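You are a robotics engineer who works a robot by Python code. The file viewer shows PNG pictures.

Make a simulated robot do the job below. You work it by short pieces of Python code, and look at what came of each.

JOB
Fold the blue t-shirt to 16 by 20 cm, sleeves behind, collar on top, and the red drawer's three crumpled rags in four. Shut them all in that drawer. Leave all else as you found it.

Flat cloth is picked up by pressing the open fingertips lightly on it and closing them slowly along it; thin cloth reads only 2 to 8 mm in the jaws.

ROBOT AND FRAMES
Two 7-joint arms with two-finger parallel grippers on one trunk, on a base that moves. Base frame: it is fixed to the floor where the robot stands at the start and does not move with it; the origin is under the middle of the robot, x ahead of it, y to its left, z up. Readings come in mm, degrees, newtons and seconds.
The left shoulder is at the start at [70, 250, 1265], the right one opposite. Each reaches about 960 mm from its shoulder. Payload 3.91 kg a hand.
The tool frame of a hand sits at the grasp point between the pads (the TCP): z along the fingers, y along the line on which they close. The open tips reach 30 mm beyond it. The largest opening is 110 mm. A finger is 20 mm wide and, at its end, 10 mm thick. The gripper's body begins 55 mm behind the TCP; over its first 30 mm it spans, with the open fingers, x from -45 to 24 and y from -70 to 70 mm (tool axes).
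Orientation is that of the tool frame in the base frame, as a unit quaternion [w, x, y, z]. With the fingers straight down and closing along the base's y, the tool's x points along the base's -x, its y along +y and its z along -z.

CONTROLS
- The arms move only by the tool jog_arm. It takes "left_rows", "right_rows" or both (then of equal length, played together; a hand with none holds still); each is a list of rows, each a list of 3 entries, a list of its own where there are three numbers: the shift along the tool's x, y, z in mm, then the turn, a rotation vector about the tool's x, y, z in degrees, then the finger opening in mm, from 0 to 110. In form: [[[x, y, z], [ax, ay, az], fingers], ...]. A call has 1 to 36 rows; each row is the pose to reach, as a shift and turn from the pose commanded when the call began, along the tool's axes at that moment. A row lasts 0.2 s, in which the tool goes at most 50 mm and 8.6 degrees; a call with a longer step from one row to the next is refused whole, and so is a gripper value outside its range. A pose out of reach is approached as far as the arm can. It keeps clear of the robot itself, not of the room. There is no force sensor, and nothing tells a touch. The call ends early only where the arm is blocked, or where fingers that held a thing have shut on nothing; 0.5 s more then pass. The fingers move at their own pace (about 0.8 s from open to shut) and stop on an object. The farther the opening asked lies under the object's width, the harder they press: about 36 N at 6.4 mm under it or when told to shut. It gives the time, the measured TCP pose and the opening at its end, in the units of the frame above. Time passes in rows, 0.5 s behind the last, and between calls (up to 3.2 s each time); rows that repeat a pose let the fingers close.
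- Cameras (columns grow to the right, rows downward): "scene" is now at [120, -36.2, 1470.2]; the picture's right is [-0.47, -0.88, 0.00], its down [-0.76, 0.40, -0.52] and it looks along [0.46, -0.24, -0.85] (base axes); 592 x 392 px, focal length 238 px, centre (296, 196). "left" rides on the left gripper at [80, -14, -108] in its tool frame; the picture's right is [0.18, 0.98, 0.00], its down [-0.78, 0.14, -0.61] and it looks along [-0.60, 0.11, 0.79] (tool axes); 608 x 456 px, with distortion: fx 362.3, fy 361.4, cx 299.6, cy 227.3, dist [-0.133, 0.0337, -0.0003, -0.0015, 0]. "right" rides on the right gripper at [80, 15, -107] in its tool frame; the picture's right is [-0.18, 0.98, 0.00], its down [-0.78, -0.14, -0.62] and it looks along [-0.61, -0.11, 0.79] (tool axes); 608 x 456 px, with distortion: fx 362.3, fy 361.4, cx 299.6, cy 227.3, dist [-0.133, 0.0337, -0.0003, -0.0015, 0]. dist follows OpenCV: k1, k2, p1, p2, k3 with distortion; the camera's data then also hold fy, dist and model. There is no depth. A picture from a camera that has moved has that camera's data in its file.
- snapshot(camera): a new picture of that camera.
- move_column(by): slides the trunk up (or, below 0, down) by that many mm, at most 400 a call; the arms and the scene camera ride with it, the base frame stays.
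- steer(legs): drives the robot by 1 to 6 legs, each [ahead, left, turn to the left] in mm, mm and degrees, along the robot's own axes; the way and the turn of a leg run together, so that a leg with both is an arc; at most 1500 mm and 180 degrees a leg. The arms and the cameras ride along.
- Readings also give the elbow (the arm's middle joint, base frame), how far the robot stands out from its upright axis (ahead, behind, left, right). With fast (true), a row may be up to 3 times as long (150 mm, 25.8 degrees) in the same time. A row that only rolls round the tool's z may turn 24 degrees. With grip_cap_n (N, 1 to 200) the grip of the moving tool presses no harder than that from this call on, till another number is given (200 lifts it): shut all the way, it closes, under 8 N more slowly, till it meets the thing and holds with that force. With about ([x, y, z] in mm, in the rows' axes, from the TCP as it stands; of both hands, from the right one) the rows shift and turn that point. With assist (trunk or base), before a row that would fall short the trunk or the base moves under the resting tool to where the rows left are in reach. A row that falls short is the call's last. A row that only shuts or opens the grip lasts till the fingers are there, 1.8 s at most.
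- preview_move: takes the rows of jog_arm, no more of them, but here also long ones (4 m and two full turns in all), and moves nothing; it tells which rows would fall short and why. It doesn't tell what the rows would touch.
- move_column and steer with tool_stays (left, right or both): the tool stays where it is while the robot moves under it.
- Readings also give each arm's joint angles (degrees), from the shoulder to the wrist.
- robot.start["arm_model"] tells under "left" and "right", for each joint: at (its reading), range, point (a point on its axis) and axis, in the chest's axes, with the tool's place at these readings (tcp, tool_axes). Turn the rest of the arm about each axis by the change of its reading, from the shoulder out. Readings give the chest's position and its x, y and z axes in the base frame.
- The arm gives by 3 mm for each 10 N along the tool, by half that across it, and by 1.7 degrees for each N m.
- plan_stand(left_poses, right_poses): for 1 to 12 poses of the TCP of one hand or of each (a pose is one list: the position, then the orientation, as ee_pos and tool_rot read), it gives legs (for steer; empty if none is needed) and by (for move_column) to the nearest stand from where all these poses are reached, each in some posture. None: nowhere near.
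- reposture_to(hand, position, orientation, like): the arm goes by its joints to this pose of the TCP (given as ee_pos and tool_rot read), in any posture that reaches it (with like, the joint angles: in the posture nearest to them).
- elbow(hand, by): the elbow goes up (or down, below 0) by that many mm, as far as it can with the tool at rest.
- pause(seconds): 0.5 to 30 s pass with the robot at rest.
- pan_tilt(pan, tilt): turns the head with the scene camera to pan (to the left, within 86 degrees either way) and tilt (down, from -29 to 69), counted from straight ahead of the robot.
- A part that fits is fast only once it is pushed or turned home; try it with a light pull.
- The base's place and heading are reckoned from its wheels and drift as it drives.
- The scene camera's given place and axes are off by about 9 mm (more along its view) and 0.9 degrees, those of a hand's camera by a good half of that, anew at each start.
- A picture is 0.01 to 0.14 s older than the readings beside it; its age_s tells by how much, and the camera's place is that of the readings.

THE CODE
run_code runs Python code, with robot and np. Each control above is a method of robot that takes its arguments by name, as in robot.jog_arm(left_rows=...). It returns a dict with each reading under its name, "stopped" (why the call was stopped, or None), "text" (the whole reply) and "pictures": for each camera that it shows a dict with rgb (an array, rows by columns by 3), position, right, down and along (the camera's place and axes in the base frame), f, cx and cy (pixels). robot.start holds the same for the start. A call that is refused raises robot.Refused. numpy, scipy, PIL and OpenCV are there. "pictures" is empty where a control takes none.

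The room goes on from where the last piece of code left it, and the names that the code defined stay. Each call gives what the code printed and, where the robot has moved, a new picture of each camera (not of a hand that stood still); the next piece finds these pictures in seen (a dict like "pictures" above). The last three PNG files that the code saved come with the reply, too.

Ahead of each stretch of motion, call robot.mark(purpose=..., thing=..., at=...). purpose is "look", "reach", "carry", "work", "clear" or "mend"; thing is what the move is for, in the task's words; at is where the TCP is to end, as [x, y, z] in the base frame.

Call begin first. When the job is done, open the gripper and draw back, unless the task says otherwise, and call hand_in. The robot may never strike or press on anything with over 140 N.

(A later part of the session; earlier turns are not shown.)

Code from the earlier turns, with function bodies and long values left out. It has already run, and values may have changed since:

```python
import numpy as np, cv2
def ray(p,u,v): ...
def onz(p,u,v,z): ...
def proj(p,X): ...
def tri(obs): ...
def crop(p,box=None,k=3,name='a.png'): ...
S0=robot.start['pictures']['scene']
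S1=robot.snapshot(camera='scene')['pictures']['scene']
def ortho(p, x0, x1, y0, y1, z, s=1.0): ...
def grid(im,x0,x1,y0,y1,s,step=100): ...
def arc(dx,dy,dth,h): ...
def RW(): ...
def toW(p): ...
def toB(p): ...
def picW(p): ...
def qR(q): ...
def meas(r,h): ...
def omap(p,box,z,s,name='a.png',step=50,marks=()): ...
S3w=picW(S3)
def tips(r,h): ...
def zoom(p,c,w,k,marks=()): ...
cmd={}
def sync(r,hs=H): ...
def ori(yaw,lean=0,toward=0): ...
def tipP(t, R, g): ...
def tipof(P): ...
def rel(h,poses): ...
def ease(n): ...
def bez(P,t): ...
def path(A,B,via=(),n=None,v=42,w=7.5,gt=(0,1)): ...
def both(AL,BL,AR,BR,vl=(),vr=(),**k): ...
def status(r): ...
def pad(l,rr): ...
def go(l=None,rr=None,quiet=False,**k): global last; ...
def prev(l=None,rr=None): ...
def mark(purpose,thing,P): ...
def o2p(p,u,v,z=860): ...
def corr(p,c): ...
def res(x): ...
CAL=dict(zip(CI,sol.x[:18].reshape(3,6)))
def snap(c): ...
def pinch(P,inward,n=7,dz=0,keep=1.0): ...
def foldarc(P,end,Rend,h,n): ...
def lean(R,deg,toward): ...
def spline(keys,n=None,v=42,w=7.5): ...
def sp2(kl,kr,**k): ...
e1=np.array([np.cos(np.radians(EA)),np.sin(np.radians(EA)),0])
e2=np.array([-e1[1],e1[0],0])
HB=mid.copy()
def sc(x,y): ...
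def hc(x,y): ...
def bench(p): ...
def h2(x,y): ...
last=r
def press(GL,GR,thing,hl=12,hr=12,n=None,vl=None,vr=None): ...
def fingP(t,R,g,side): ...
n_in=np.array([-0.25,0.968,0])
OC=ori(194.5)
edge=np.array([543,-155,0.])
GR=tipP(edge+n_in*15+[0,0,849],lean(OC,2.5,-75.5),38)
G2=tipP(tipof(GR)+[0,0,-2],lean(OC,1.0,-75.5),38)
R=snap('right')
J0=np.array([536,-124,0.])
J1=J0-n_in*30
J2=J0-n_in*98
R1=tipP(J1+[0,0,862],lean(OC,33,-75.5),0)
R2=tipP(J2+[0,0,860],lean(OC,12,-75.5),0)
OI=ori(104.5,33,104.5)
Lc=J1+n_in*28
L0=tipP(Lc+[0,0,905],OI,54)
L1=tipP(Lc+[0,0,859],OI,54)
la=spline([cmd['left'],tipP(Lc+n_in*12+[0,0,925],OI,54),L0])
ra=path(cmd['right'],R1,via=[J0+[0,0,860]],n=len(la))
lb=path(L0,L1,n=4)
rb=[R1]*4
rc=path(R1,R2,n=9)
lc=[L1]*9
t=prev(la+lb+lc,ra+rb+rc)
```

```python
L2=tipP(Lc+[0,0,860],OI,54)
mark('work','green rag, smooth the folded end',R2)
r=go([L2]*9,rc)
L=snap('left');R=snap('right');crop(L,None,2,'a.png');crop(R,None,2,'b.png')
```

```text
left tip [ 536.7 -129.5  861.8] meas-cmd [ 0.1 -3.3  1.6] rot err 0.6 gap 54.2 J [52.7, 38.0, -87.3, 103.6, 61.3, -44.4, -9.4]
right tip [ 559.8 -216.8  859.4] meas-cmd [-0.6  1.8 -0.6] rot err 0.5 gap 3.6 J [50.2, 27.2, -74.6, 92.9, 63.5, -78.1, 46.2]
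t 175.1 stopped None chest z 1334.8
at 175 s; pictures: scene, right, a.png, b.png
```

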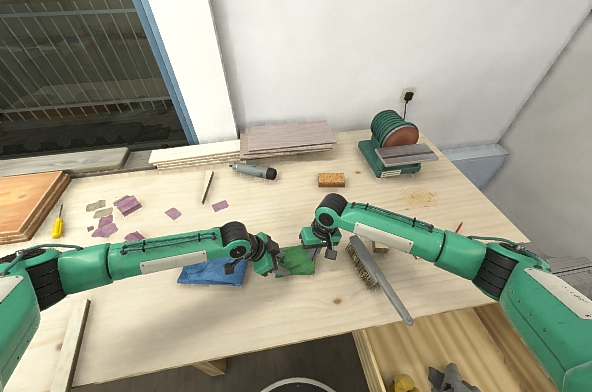

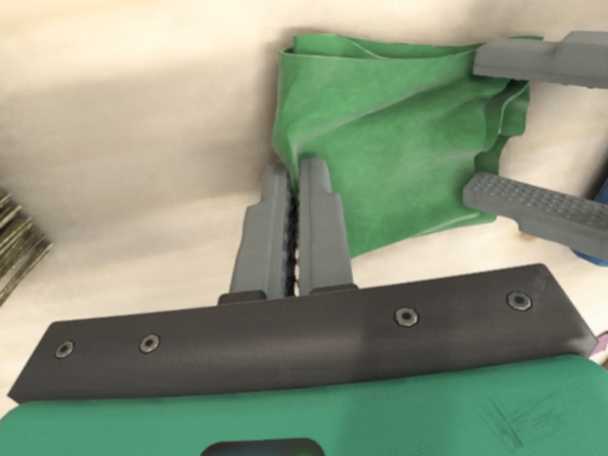

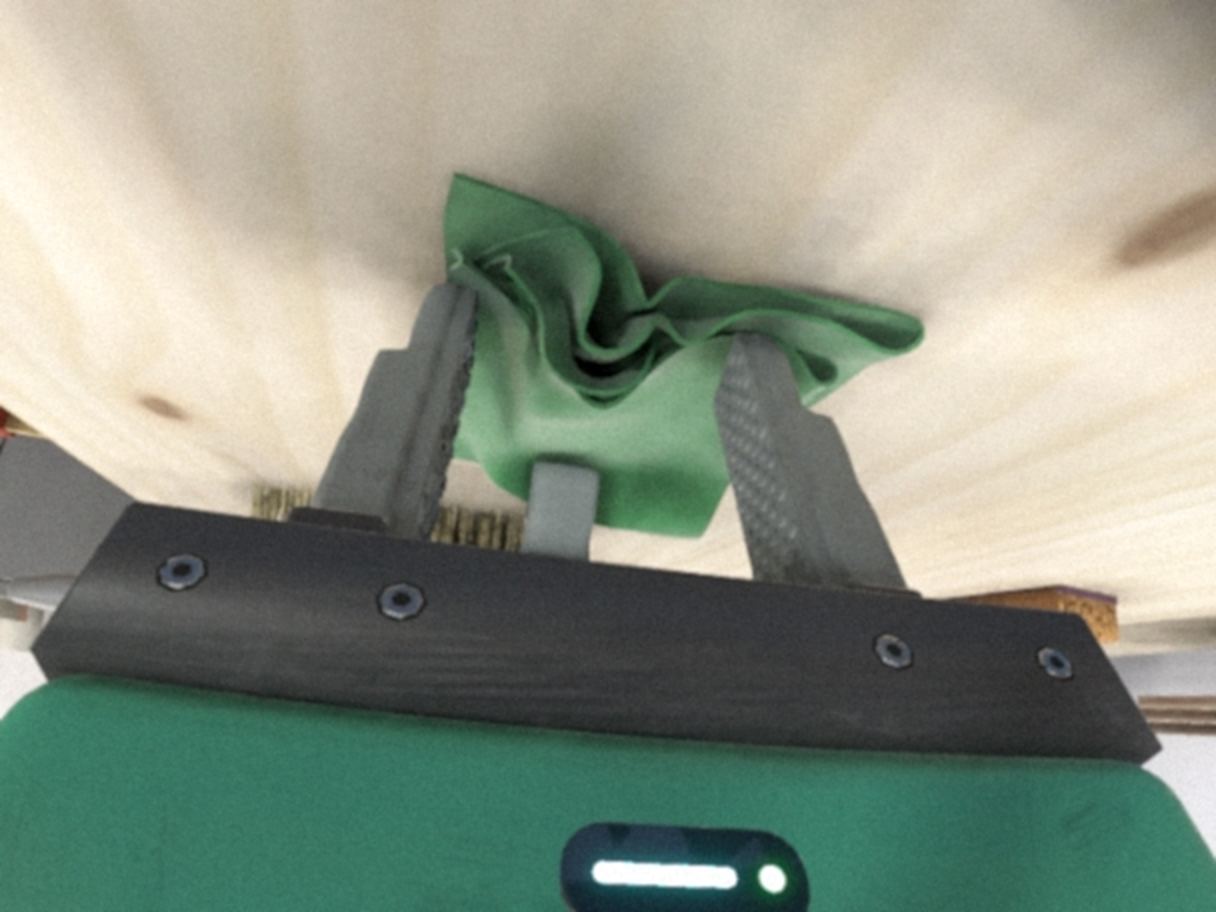

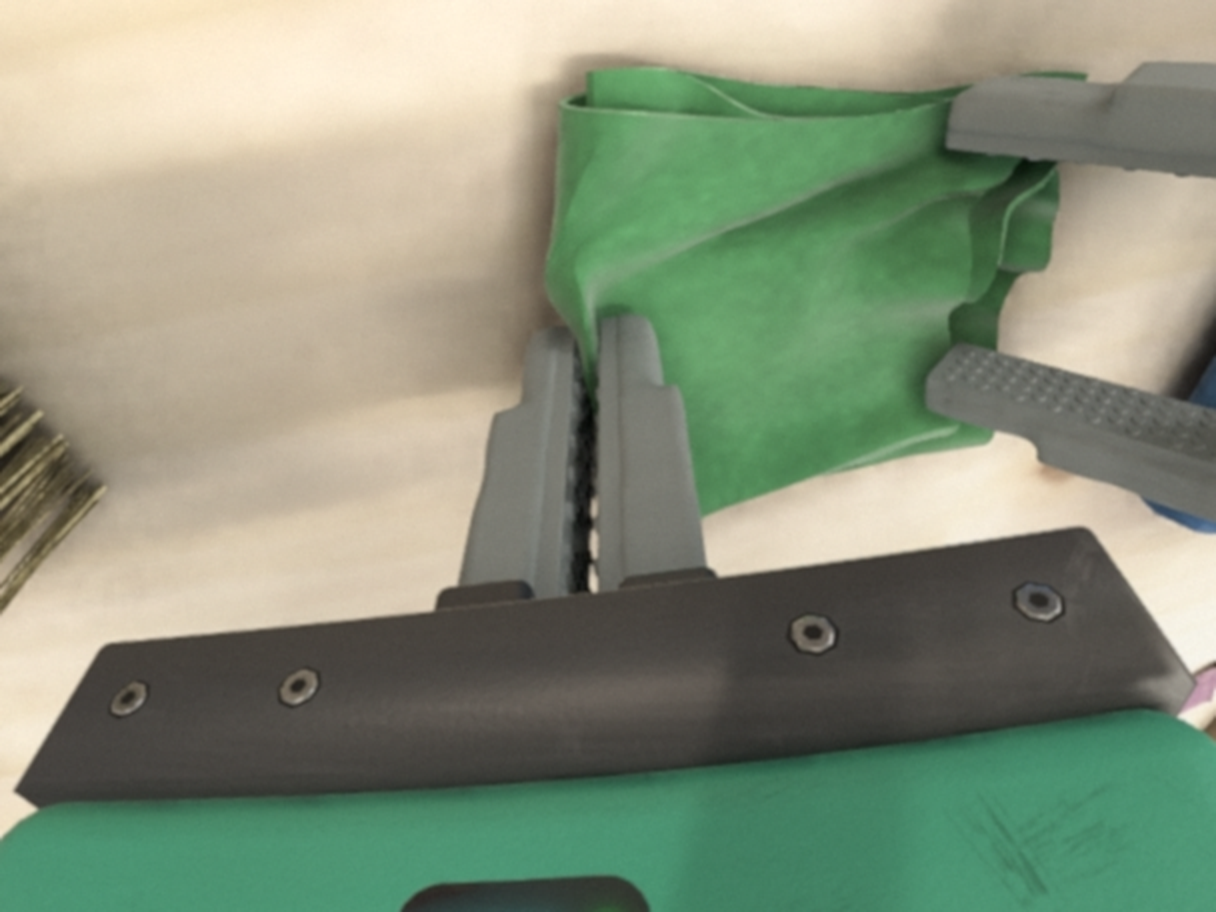

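```python
l=[tipP(Lc+[0,0,860.5],OI,g) for g in (61,68,75,82)]
L3=tipP(Lc+n_in*45+[0,0,940],ori(100,15,104.5),82)
l+=path(l[-1],L3,via=[Lc+[0,0,890]],n=4)
rr=[tipP(J2+n_in*3+[0,0,860],R2[1],0)]
mark('work','green rag, smooth the folded end',L3)
r=go(l,rr)
L=snap('left');R=snap('right');S=snap('scene');crop(L,None,2,'a.png');crop(R,None,2,'b.png');omap(S,(440,660,-280,-40),858,4,'c.png',step=20)
```

```text
left tip [524.9 -83.4 939.2] meas-cmd [-0.5 -0.9 -0.9] rot err 0.5 gap 81.9 J [65.7, 39.0, -89.5, 112.3, 66.7, -68.2, -5.4]
right tip [ 559.8 -216.   859.8] meas-cmd [ 0.2 -0.  -0.2] rot err 0.2 gap 3.4 J [50.3, 27.0, -74.7, 93.0, 63.2, -78.4, 46.5]
t 177.1 stopped None chest z 1335.1
at 177 s; pictures: scene, left, a.png, b.png, c.png
```

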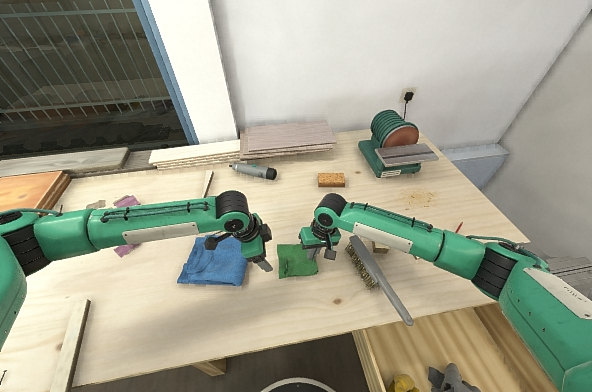

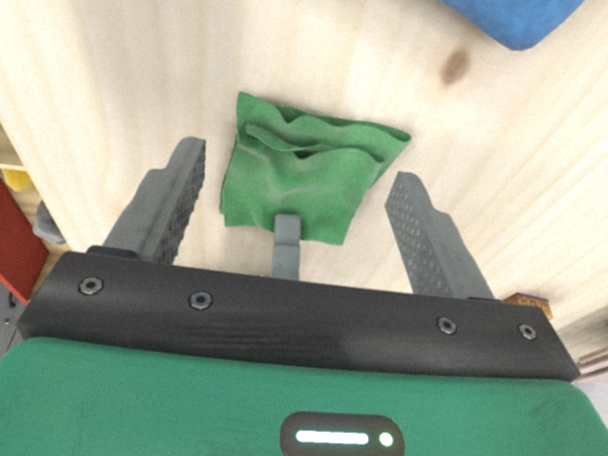

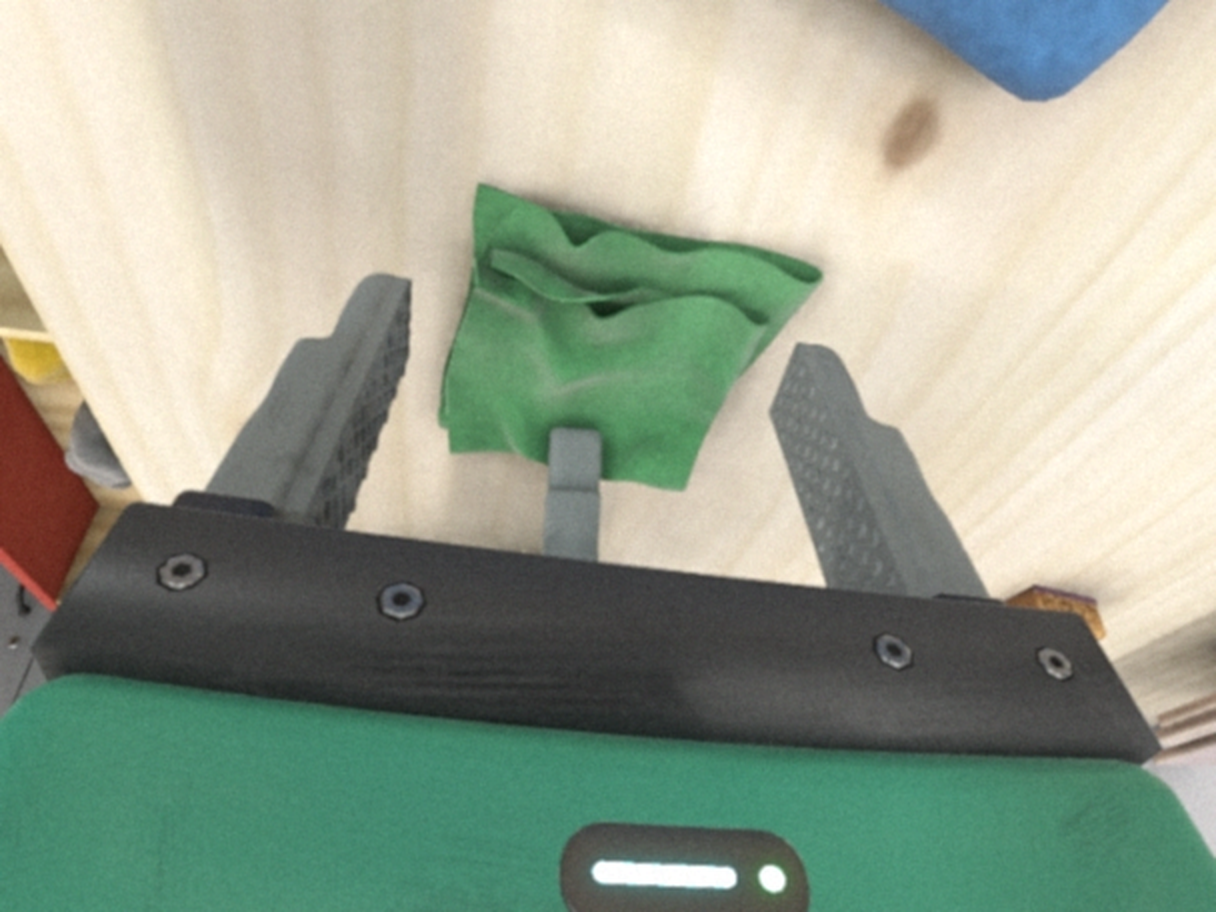

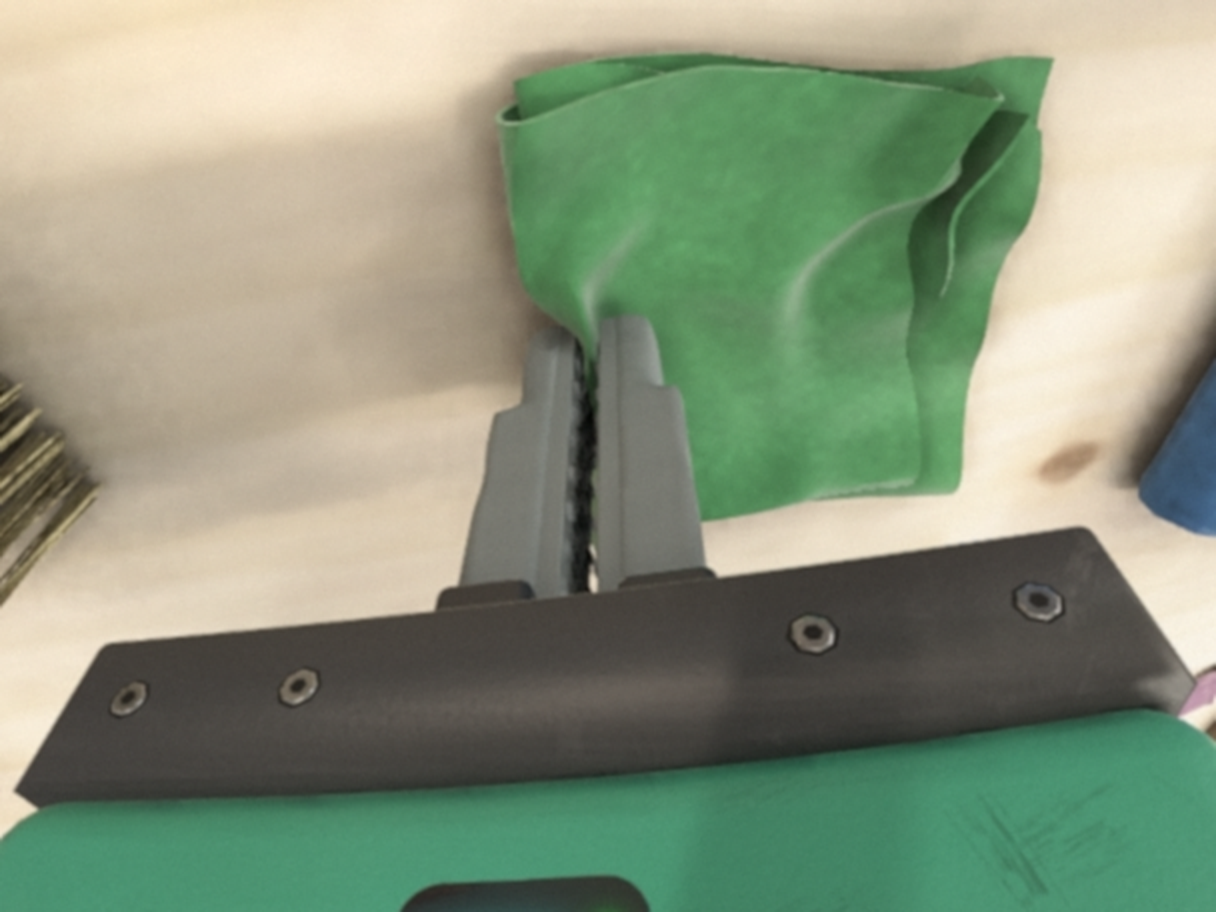

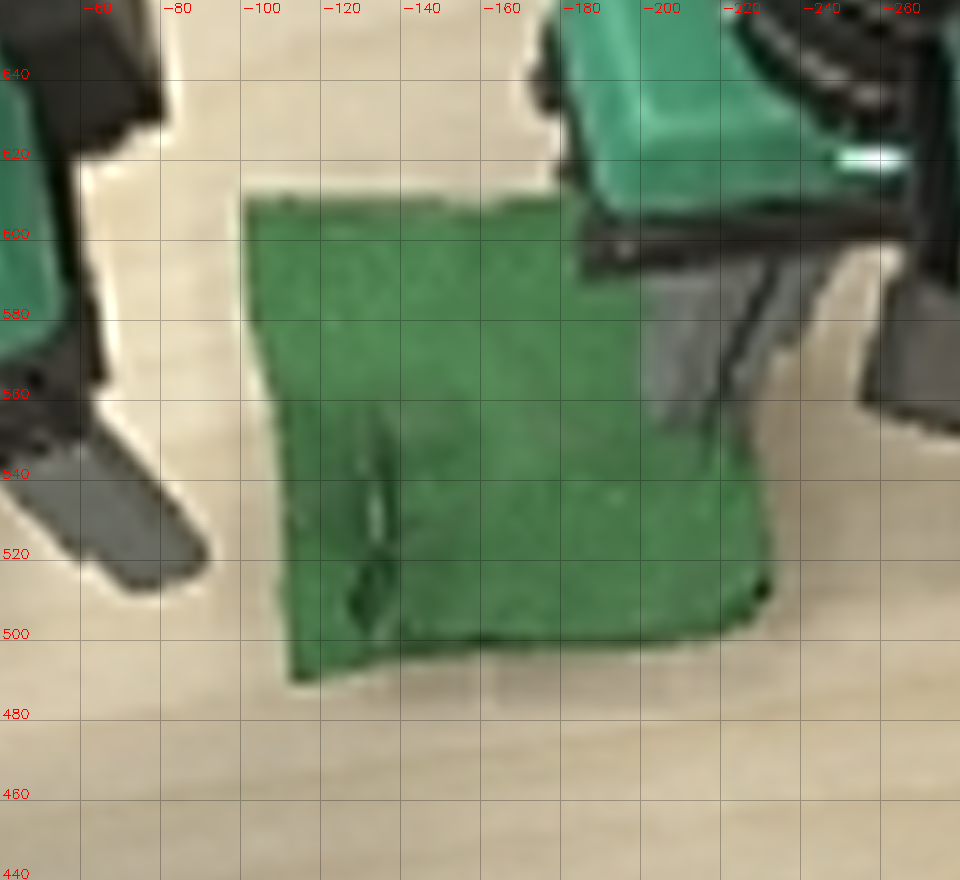

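```python
def cW(p,c): return corr(picW(p),CAL[c])
X,e=tri([(cW(R2_:=None or robot.start['pictures']['scene'],'scene'),1030/3,530/3),(cW(S1,'scene'),1435/3,945/3),(S3w and corr(S3w,CAL['scene']),1622/3,703/3)]);print('handle left end',X,e,bench(X))
X,e=tri([(cW(S0,'scene'),1185/3,506/3),(cW(S1,'scene'),1700/3,1070/3),(corr(S3w,CAL['scene']),1750/3,681/3)]);print('handle right end',X,e,bench(X))
X,e=tri([(cW(S0,'scene'),648/3,537/3),(cW(S1,'scene'),1022/3,700/3),(S,409,324)]);print('brush tip',X,e,bench(X))
X,e=tri([(cW(S0,'scene'),612/3,353/3),(cW(S1,'scene'),1070/3,529/3),(S,353,237)]);print('brush head',X,e,bench(X))
print('vice base corner',bench(onz(cW(S1,'scene'),1408/3,875/3,860)))
def BW(a,b,z): return np.r_[(HB+a*e1+b*e2)[:2],z]
omap(S,(50,450,-900,-330),610,2,'a.png')
```

```text
handle left end [ 360.8 -794.3  914.1] [1.6, 1.0, 0.8] [ -82.2 -172.3  914.1]
handle right end [ 385.2 -945.5  915.5] [0.2, 0.8, 0.9] [ -84.5 -325.4  915.5]
brush tip [ 345.5 -438.6  924.1] [0.1, 3.2, 3.2] [-35.5 180.7 924.1]
brush head [ 601.2 -348.8  916.3] [3.1, 3.1, 4.1] [231.9 224.7 916.3]
vice base corner [   6.6 -174.4  860. ]
at 177 s; pictures: a.png
```

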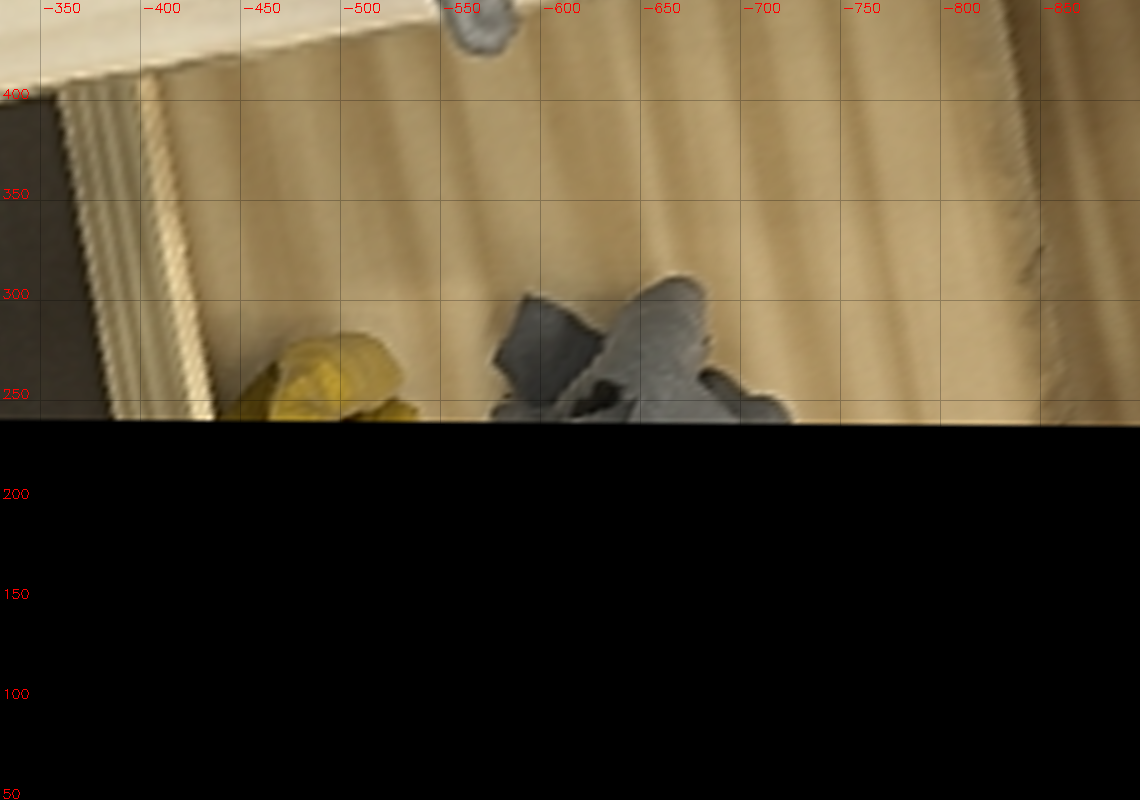

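```python
sync(last,['right'])
OP=ori(-80,10,100)
H1=tipP(BW(-245,-148,760),OP,0)
keys=[cmd['right'],tipP([550,-200,930],ori(196,8,-90),0),tipP([490,-300,1050],ori(215,8,180),0),tipP([340,-520,1050],ori(245,8,150),0),tipP(BW(-235,-130,900),ori(272,10,110),0),H1]
rr=spline(keys,v=34)
t=prev(None,rr);print(len(rr),t)
if 'every row' in t:
    mark('carry','green rag, into the red drawer',tipP(BW(-175,-150,610),OP,0))
    r=go(None,rr);print(toW(r['right_elbow']))
    R=snap('right');crop(R,None,2,'a.png')
```

```text
35 right hand would fall short: row 16, 17, 18, 19, 20, 21, 22, 23, 24, 25, 26 (row 16: joint 4 at its end (1 is at the shoulder); short by 25.0 mm and 3.0 degrees; another posture of the arm reaches the last pose; with assist the robot looks for a place from which the rows are in reach)
at 177 s; pictures: scene
```

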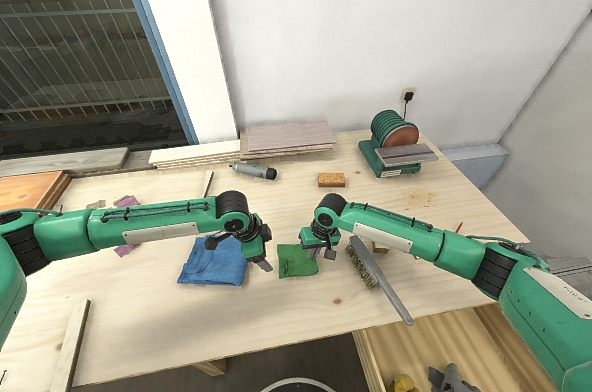

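```python
keys=[cmd['right'],tipP([550,-200,930],ori(196,8,-90),0),tipP([500,-310,1050],ori(215,3,-90),0),tipP([410,-540,1045],ori(245),0),tipP([270,-700,940],ori(268,3,110),0),H1]
rr=spline(keys,v=34)
t=prev(None,rr);print(len(rr),t)
if 'every row' in t:
    mark('carry','green rag, into the red drawer',tipP(BW(-175,-150,610),OP,0))
    r=go(None,rr);print(toW(r['right_elbow']))
    R=snap('right');crop(R,None,2,'a.png')
```

```text
34 every row is in reach
left tip [525.6 -84.8 939.5] meas-cmd [ 0.2 -2.4 -0.5] rot err 0.2 gap 81.9 J [65.8, 38.8, -89.5, 111.9, 67.0, -68.4, -5.7]
right tip [ 197.8 -799.6  759.1] meas-cmd [ 1.4 -1.  -0.9] rot err 0.2 gap 3.4 J [35.5, 92.5, -110.3, 104.0, 31.4, -25.4, -42.3]
t 185.0 stopped None chest z 1335.0
[  91.4 -816.2 1331.1]
at 185 s; pictures: scene, right, a.png
```

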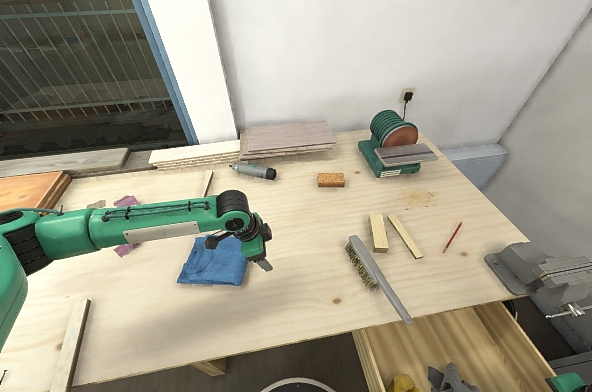

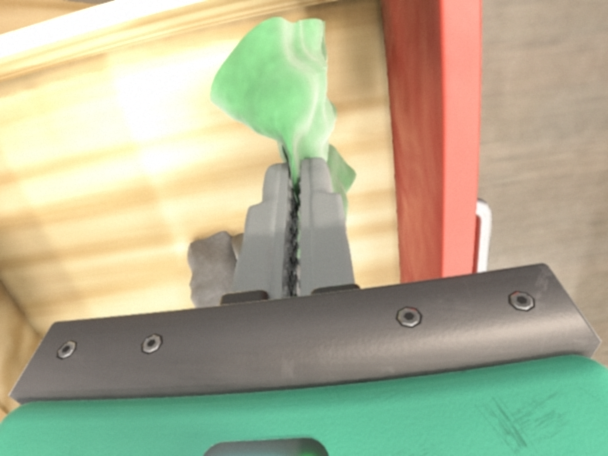

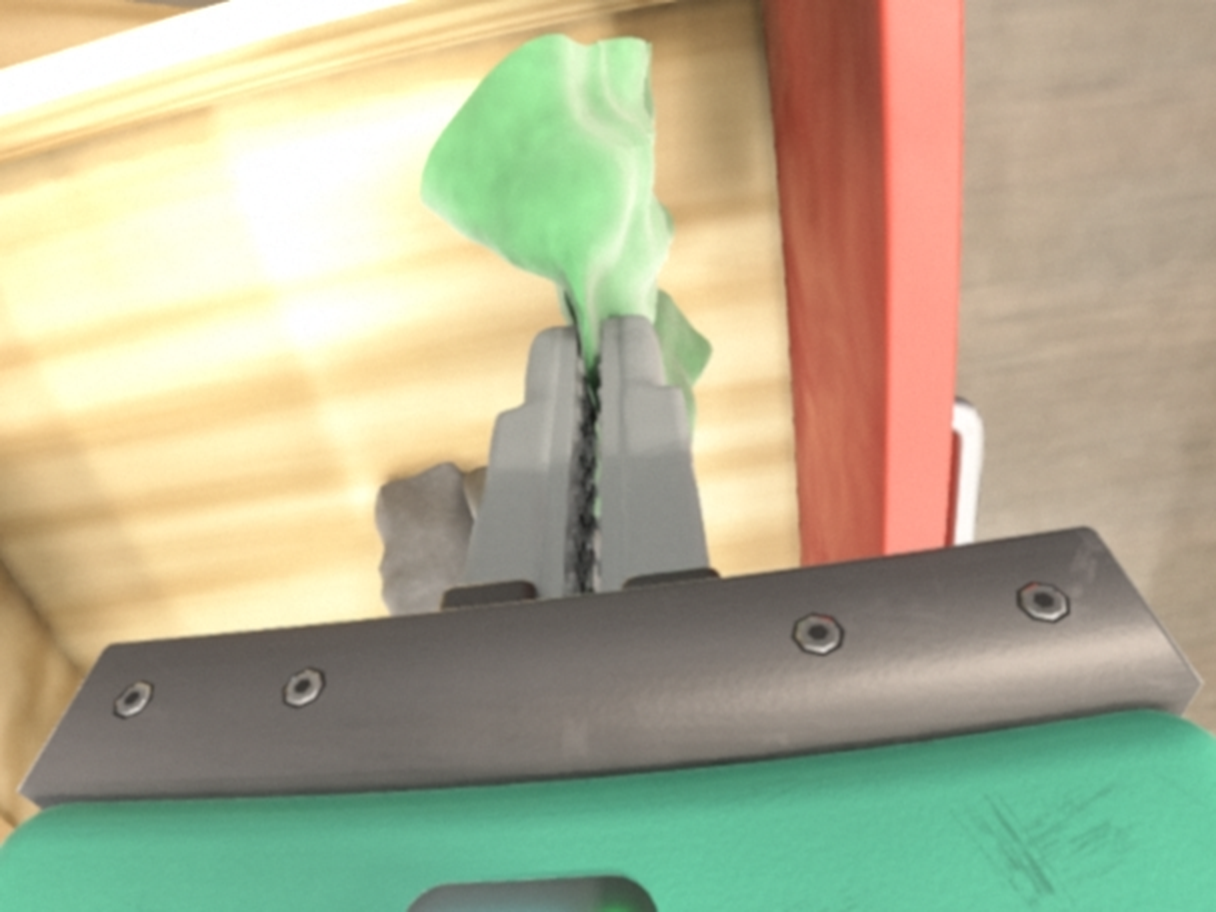

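```python
OP2=ori(-80,4,100)
E=tipP(BW(-163,-138,614),OP2,0)
rr=spline([cmd['right'],tipP(BW(-252,-140,712),OP,0),tipP(BW(-218,-138,668),ori(-80,7,100),0),tipP(BW(-183,-138,632),OP2,0),E],v=20)
t=prev(None,rr);print(len(rr),t)
if 'every row' in t:
    mark('carry','green rag, lay it in the red drawer',E)
    r=go(None,rr);print(toW(r['right_elbow']))
    R=snap('right');crop(R,None,2,'a.png')
```

```text
11 every row is in reach
left tip [525.6 -84.7 939.5] meas-cmd [ 0.3 -2.3 -0.5] rot err 0.2 gap 81.9 J [65.8, 38.8, -89.5, 112.1, 67.0, -68.5, -5.6]
right tip [ 277.9 -775.5  614.4] meas-cmd [ 2.5 -0.9  0.4] rot err 0.2 gap 3.4 J [44.3, 66.2, -126.7, 76.1, 53.1, -12.2, -49.0]
t 187.8 stopped None chest z 1334.4
[ 211.  -774.8 1200.9]
at 188 s; pictures: scene, right, a.png
```

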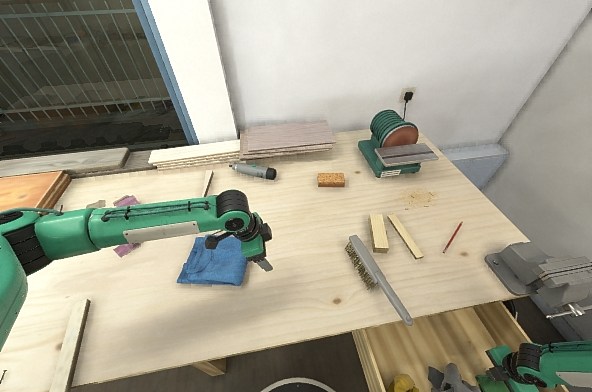

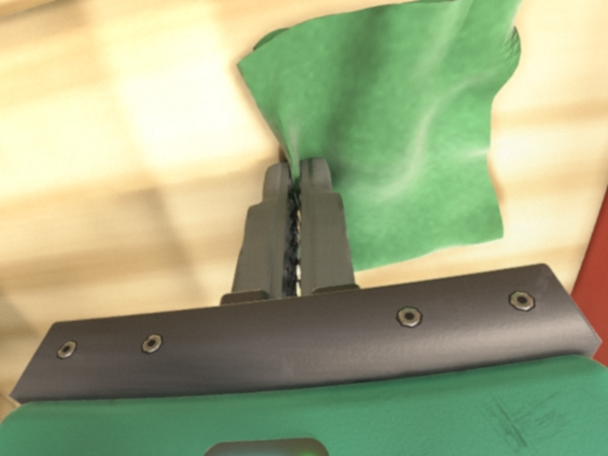

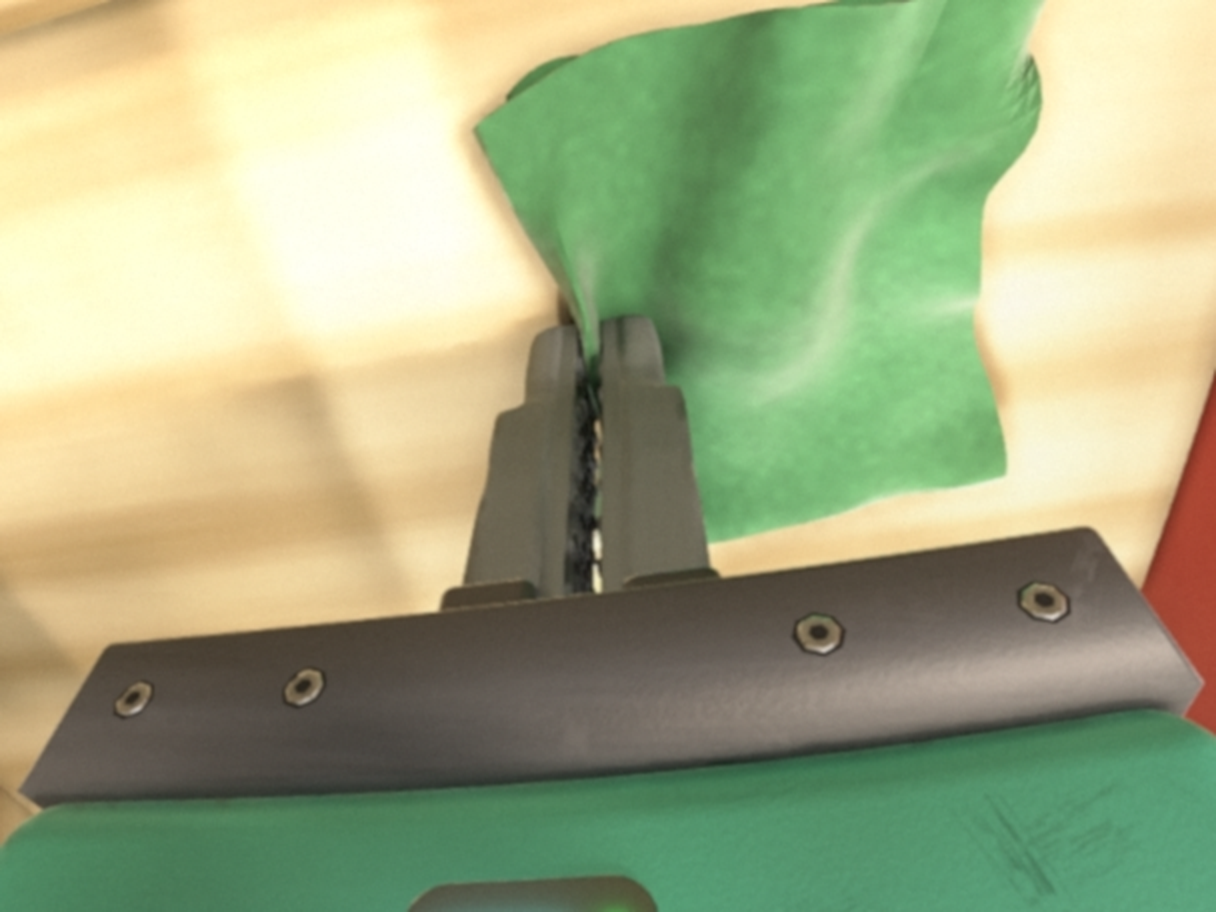

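```python
cr=cmd['right']
B2=tipP(tipof(cr)+e1*8+[0,0,2],cr[1],34)
H2=tipP(BW(-195,-70,775),ori(-95,6,100),70)
rr=path(cr,B2,n=3)+spline([B2,tipP(tipof(B2)+[0,0,50],cr[1],40),H2])
t=prev(None,rr);print(len(rr),t)
if 'every row' in t:
    mark('clear','green rag',H2)
    r=go(None,rr);print(toW(r['right_elbow']))
    R=snap('right');RD3=R;crop(R,None,2.5,'a.png');omap(R,(120,360,-860,-540),610,4,'b.png',step=20)
```

```text
9 every row is in reach
left tip [525.6 -84.7 939.4] meas-cmd [ 0.3 -2.3 -0.6] rot err 0.2 gap 81.9 J [65.8, 38.7, -89.5, 111.9, 67.1, -68.5, -5.7]
right tip [ 233.5 -714.2  774.9] meas-cmd [ 1.5 -0.9 -0.1] rot err 0.3 gap 70.4 J [49.4, 90.7, -118.1, 113.6, 35.8, -35.2, -28.2]
t 190.2 stopped None chest z 1334.4
[ 100.4 -815.9 1319.1]
at 190 s; pictures: scene, right, a.png, b.png
```

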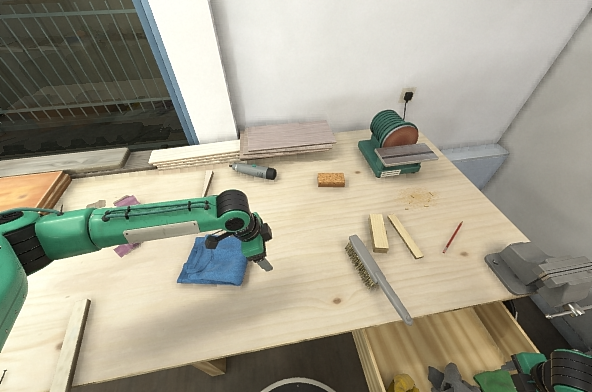

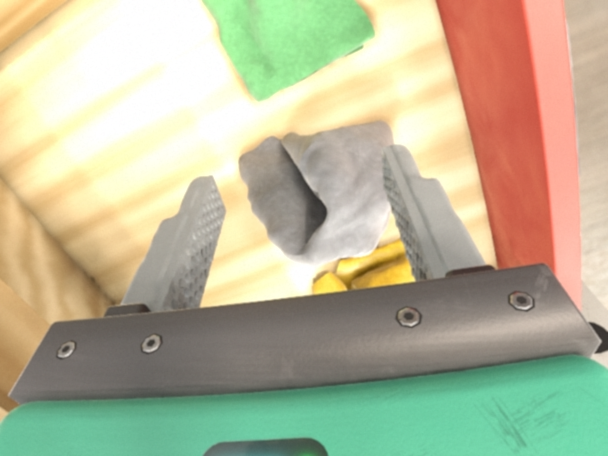

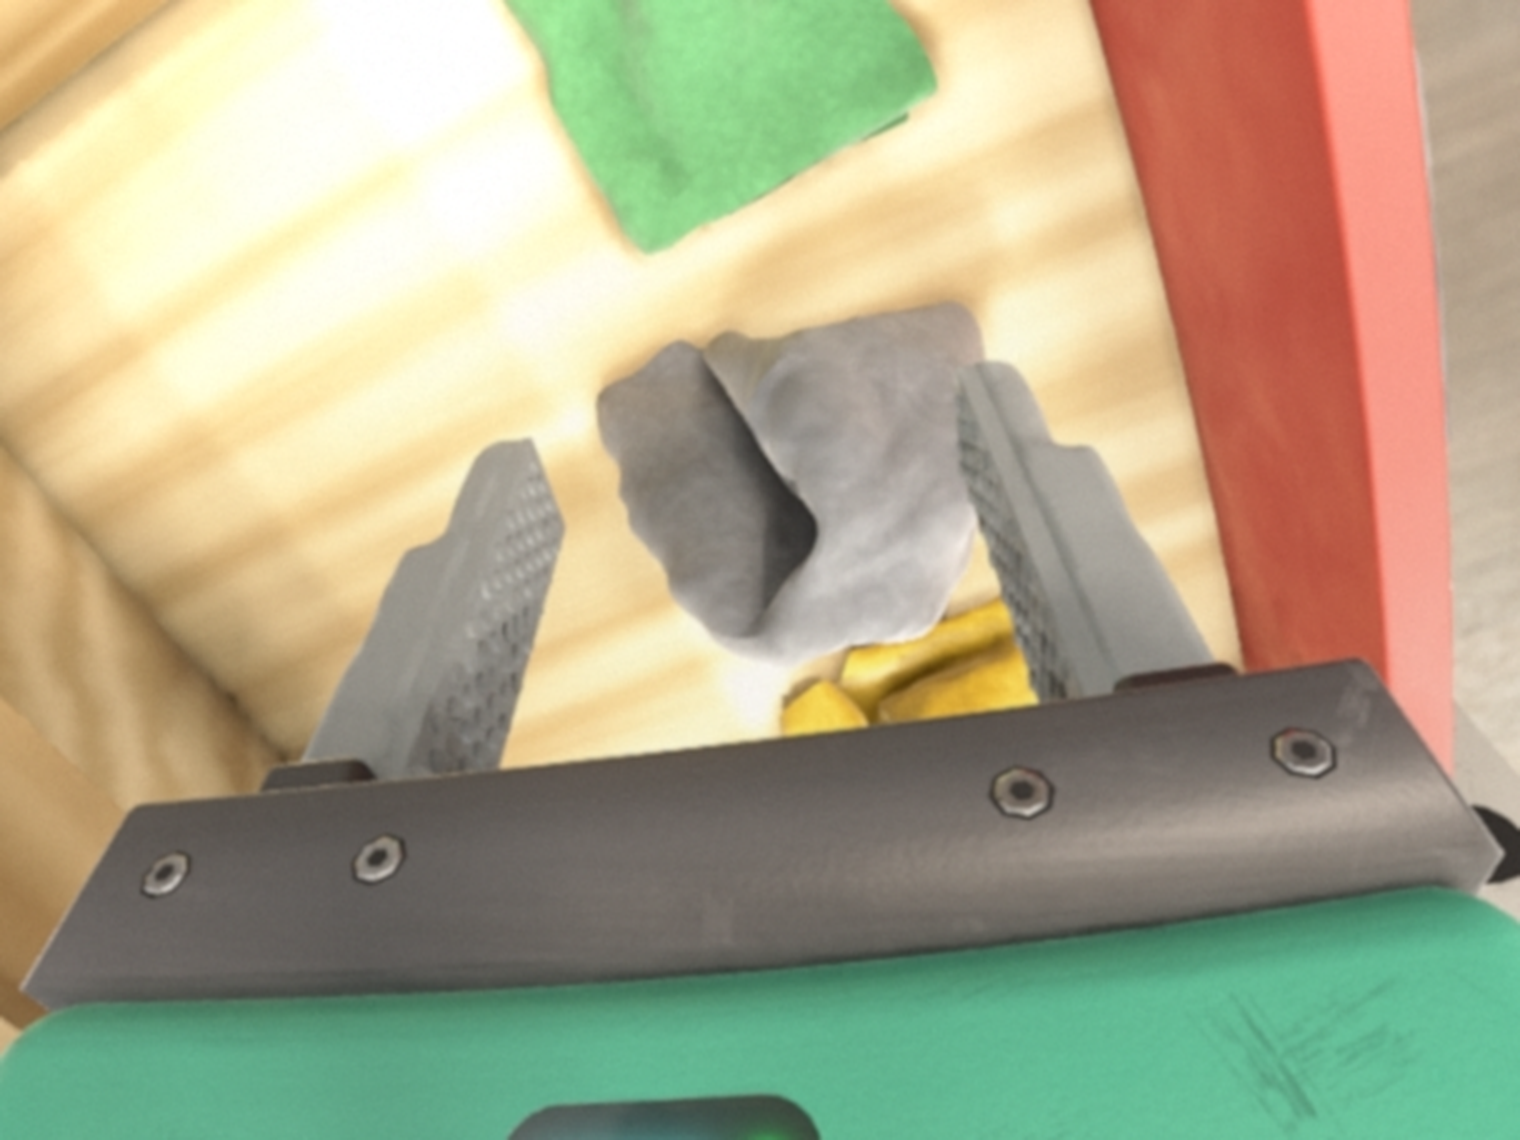

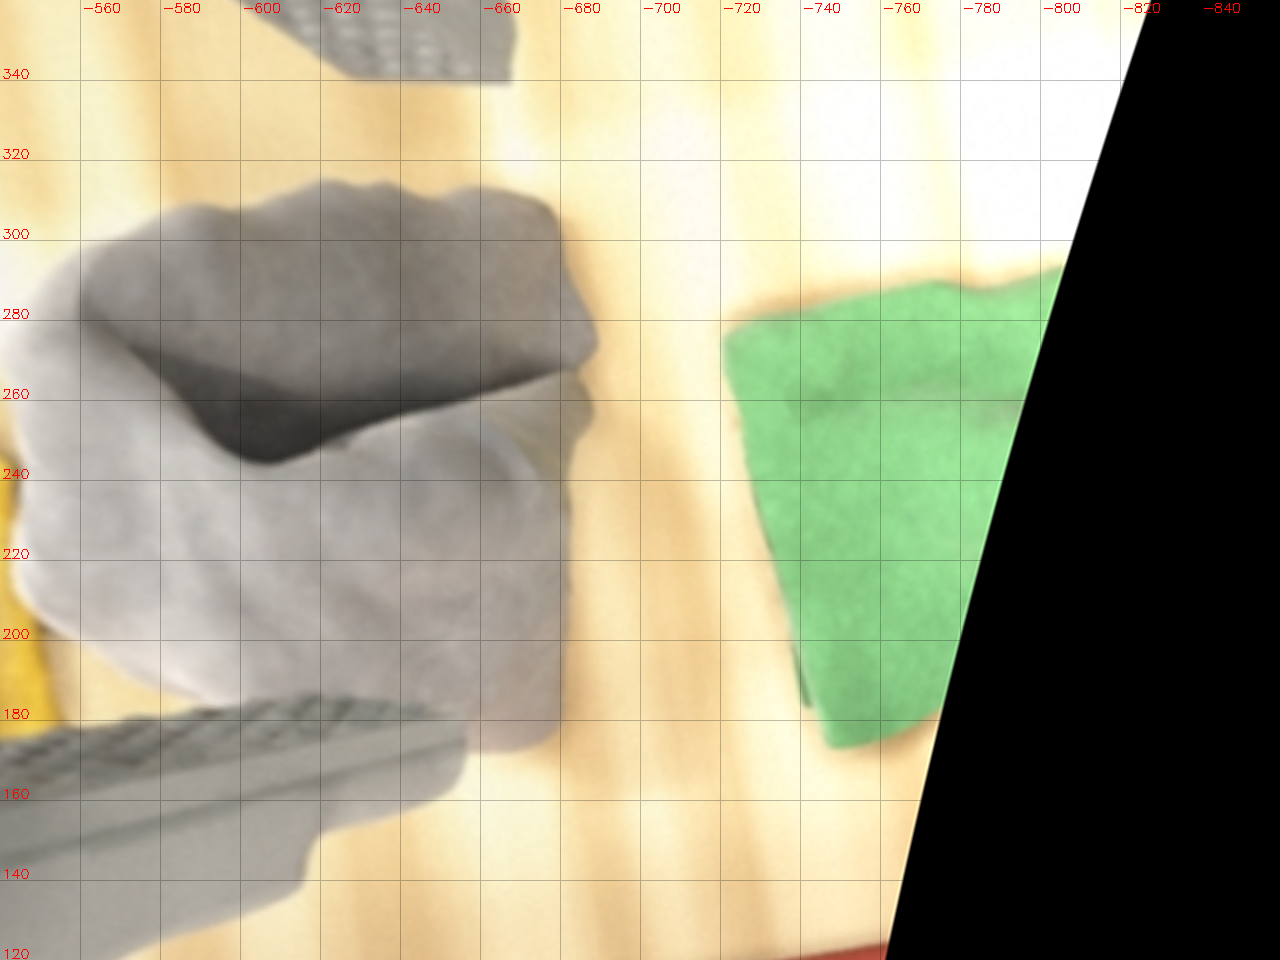

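```python
H3=tipP([272,-580,735],ori(-85,4,100),60)
sync(last,['right'])
rr=spline([cmd['right'],H3])
t=prev(None,rr);print(len(rr),t)
if 'every row' in t:
    mark('reach','grey rag',H3)
    r=go(None,rr);print(toW(r['right_elbow']))
    R=snap('right');RD4=R;crop(R,None,2.5,'a.png');omap(R,(140,360,-700,-480),610,4,'b.png',step=20);S=snap('scene');crop(S,(380,320,520,392),9,'c.png')
```

```text
5 every row is in reach
left tip [525.5 -84.8 939.5] meas-cmd [ 0.1 -2.4 -0.5] rot err 0.2 gap 81.9 J [65.7, 38.7, -89.5, 111.9, 66.9, -68.4, -5.6]
right tip [ 271.5 -579.   735.6] meas-cmd [-0.5  1.   0.6] rot err 0.2 gap 60.4 J [48.4, 72.6, -118.3, 116.2, 29.1, -46.5, -18.5]
t 191.7 stopped None chest z 1335.9
[ 191.7 -791.8 1239. ]
at 192 s; pictures: scene, right, a.png, b.png, c.png
```

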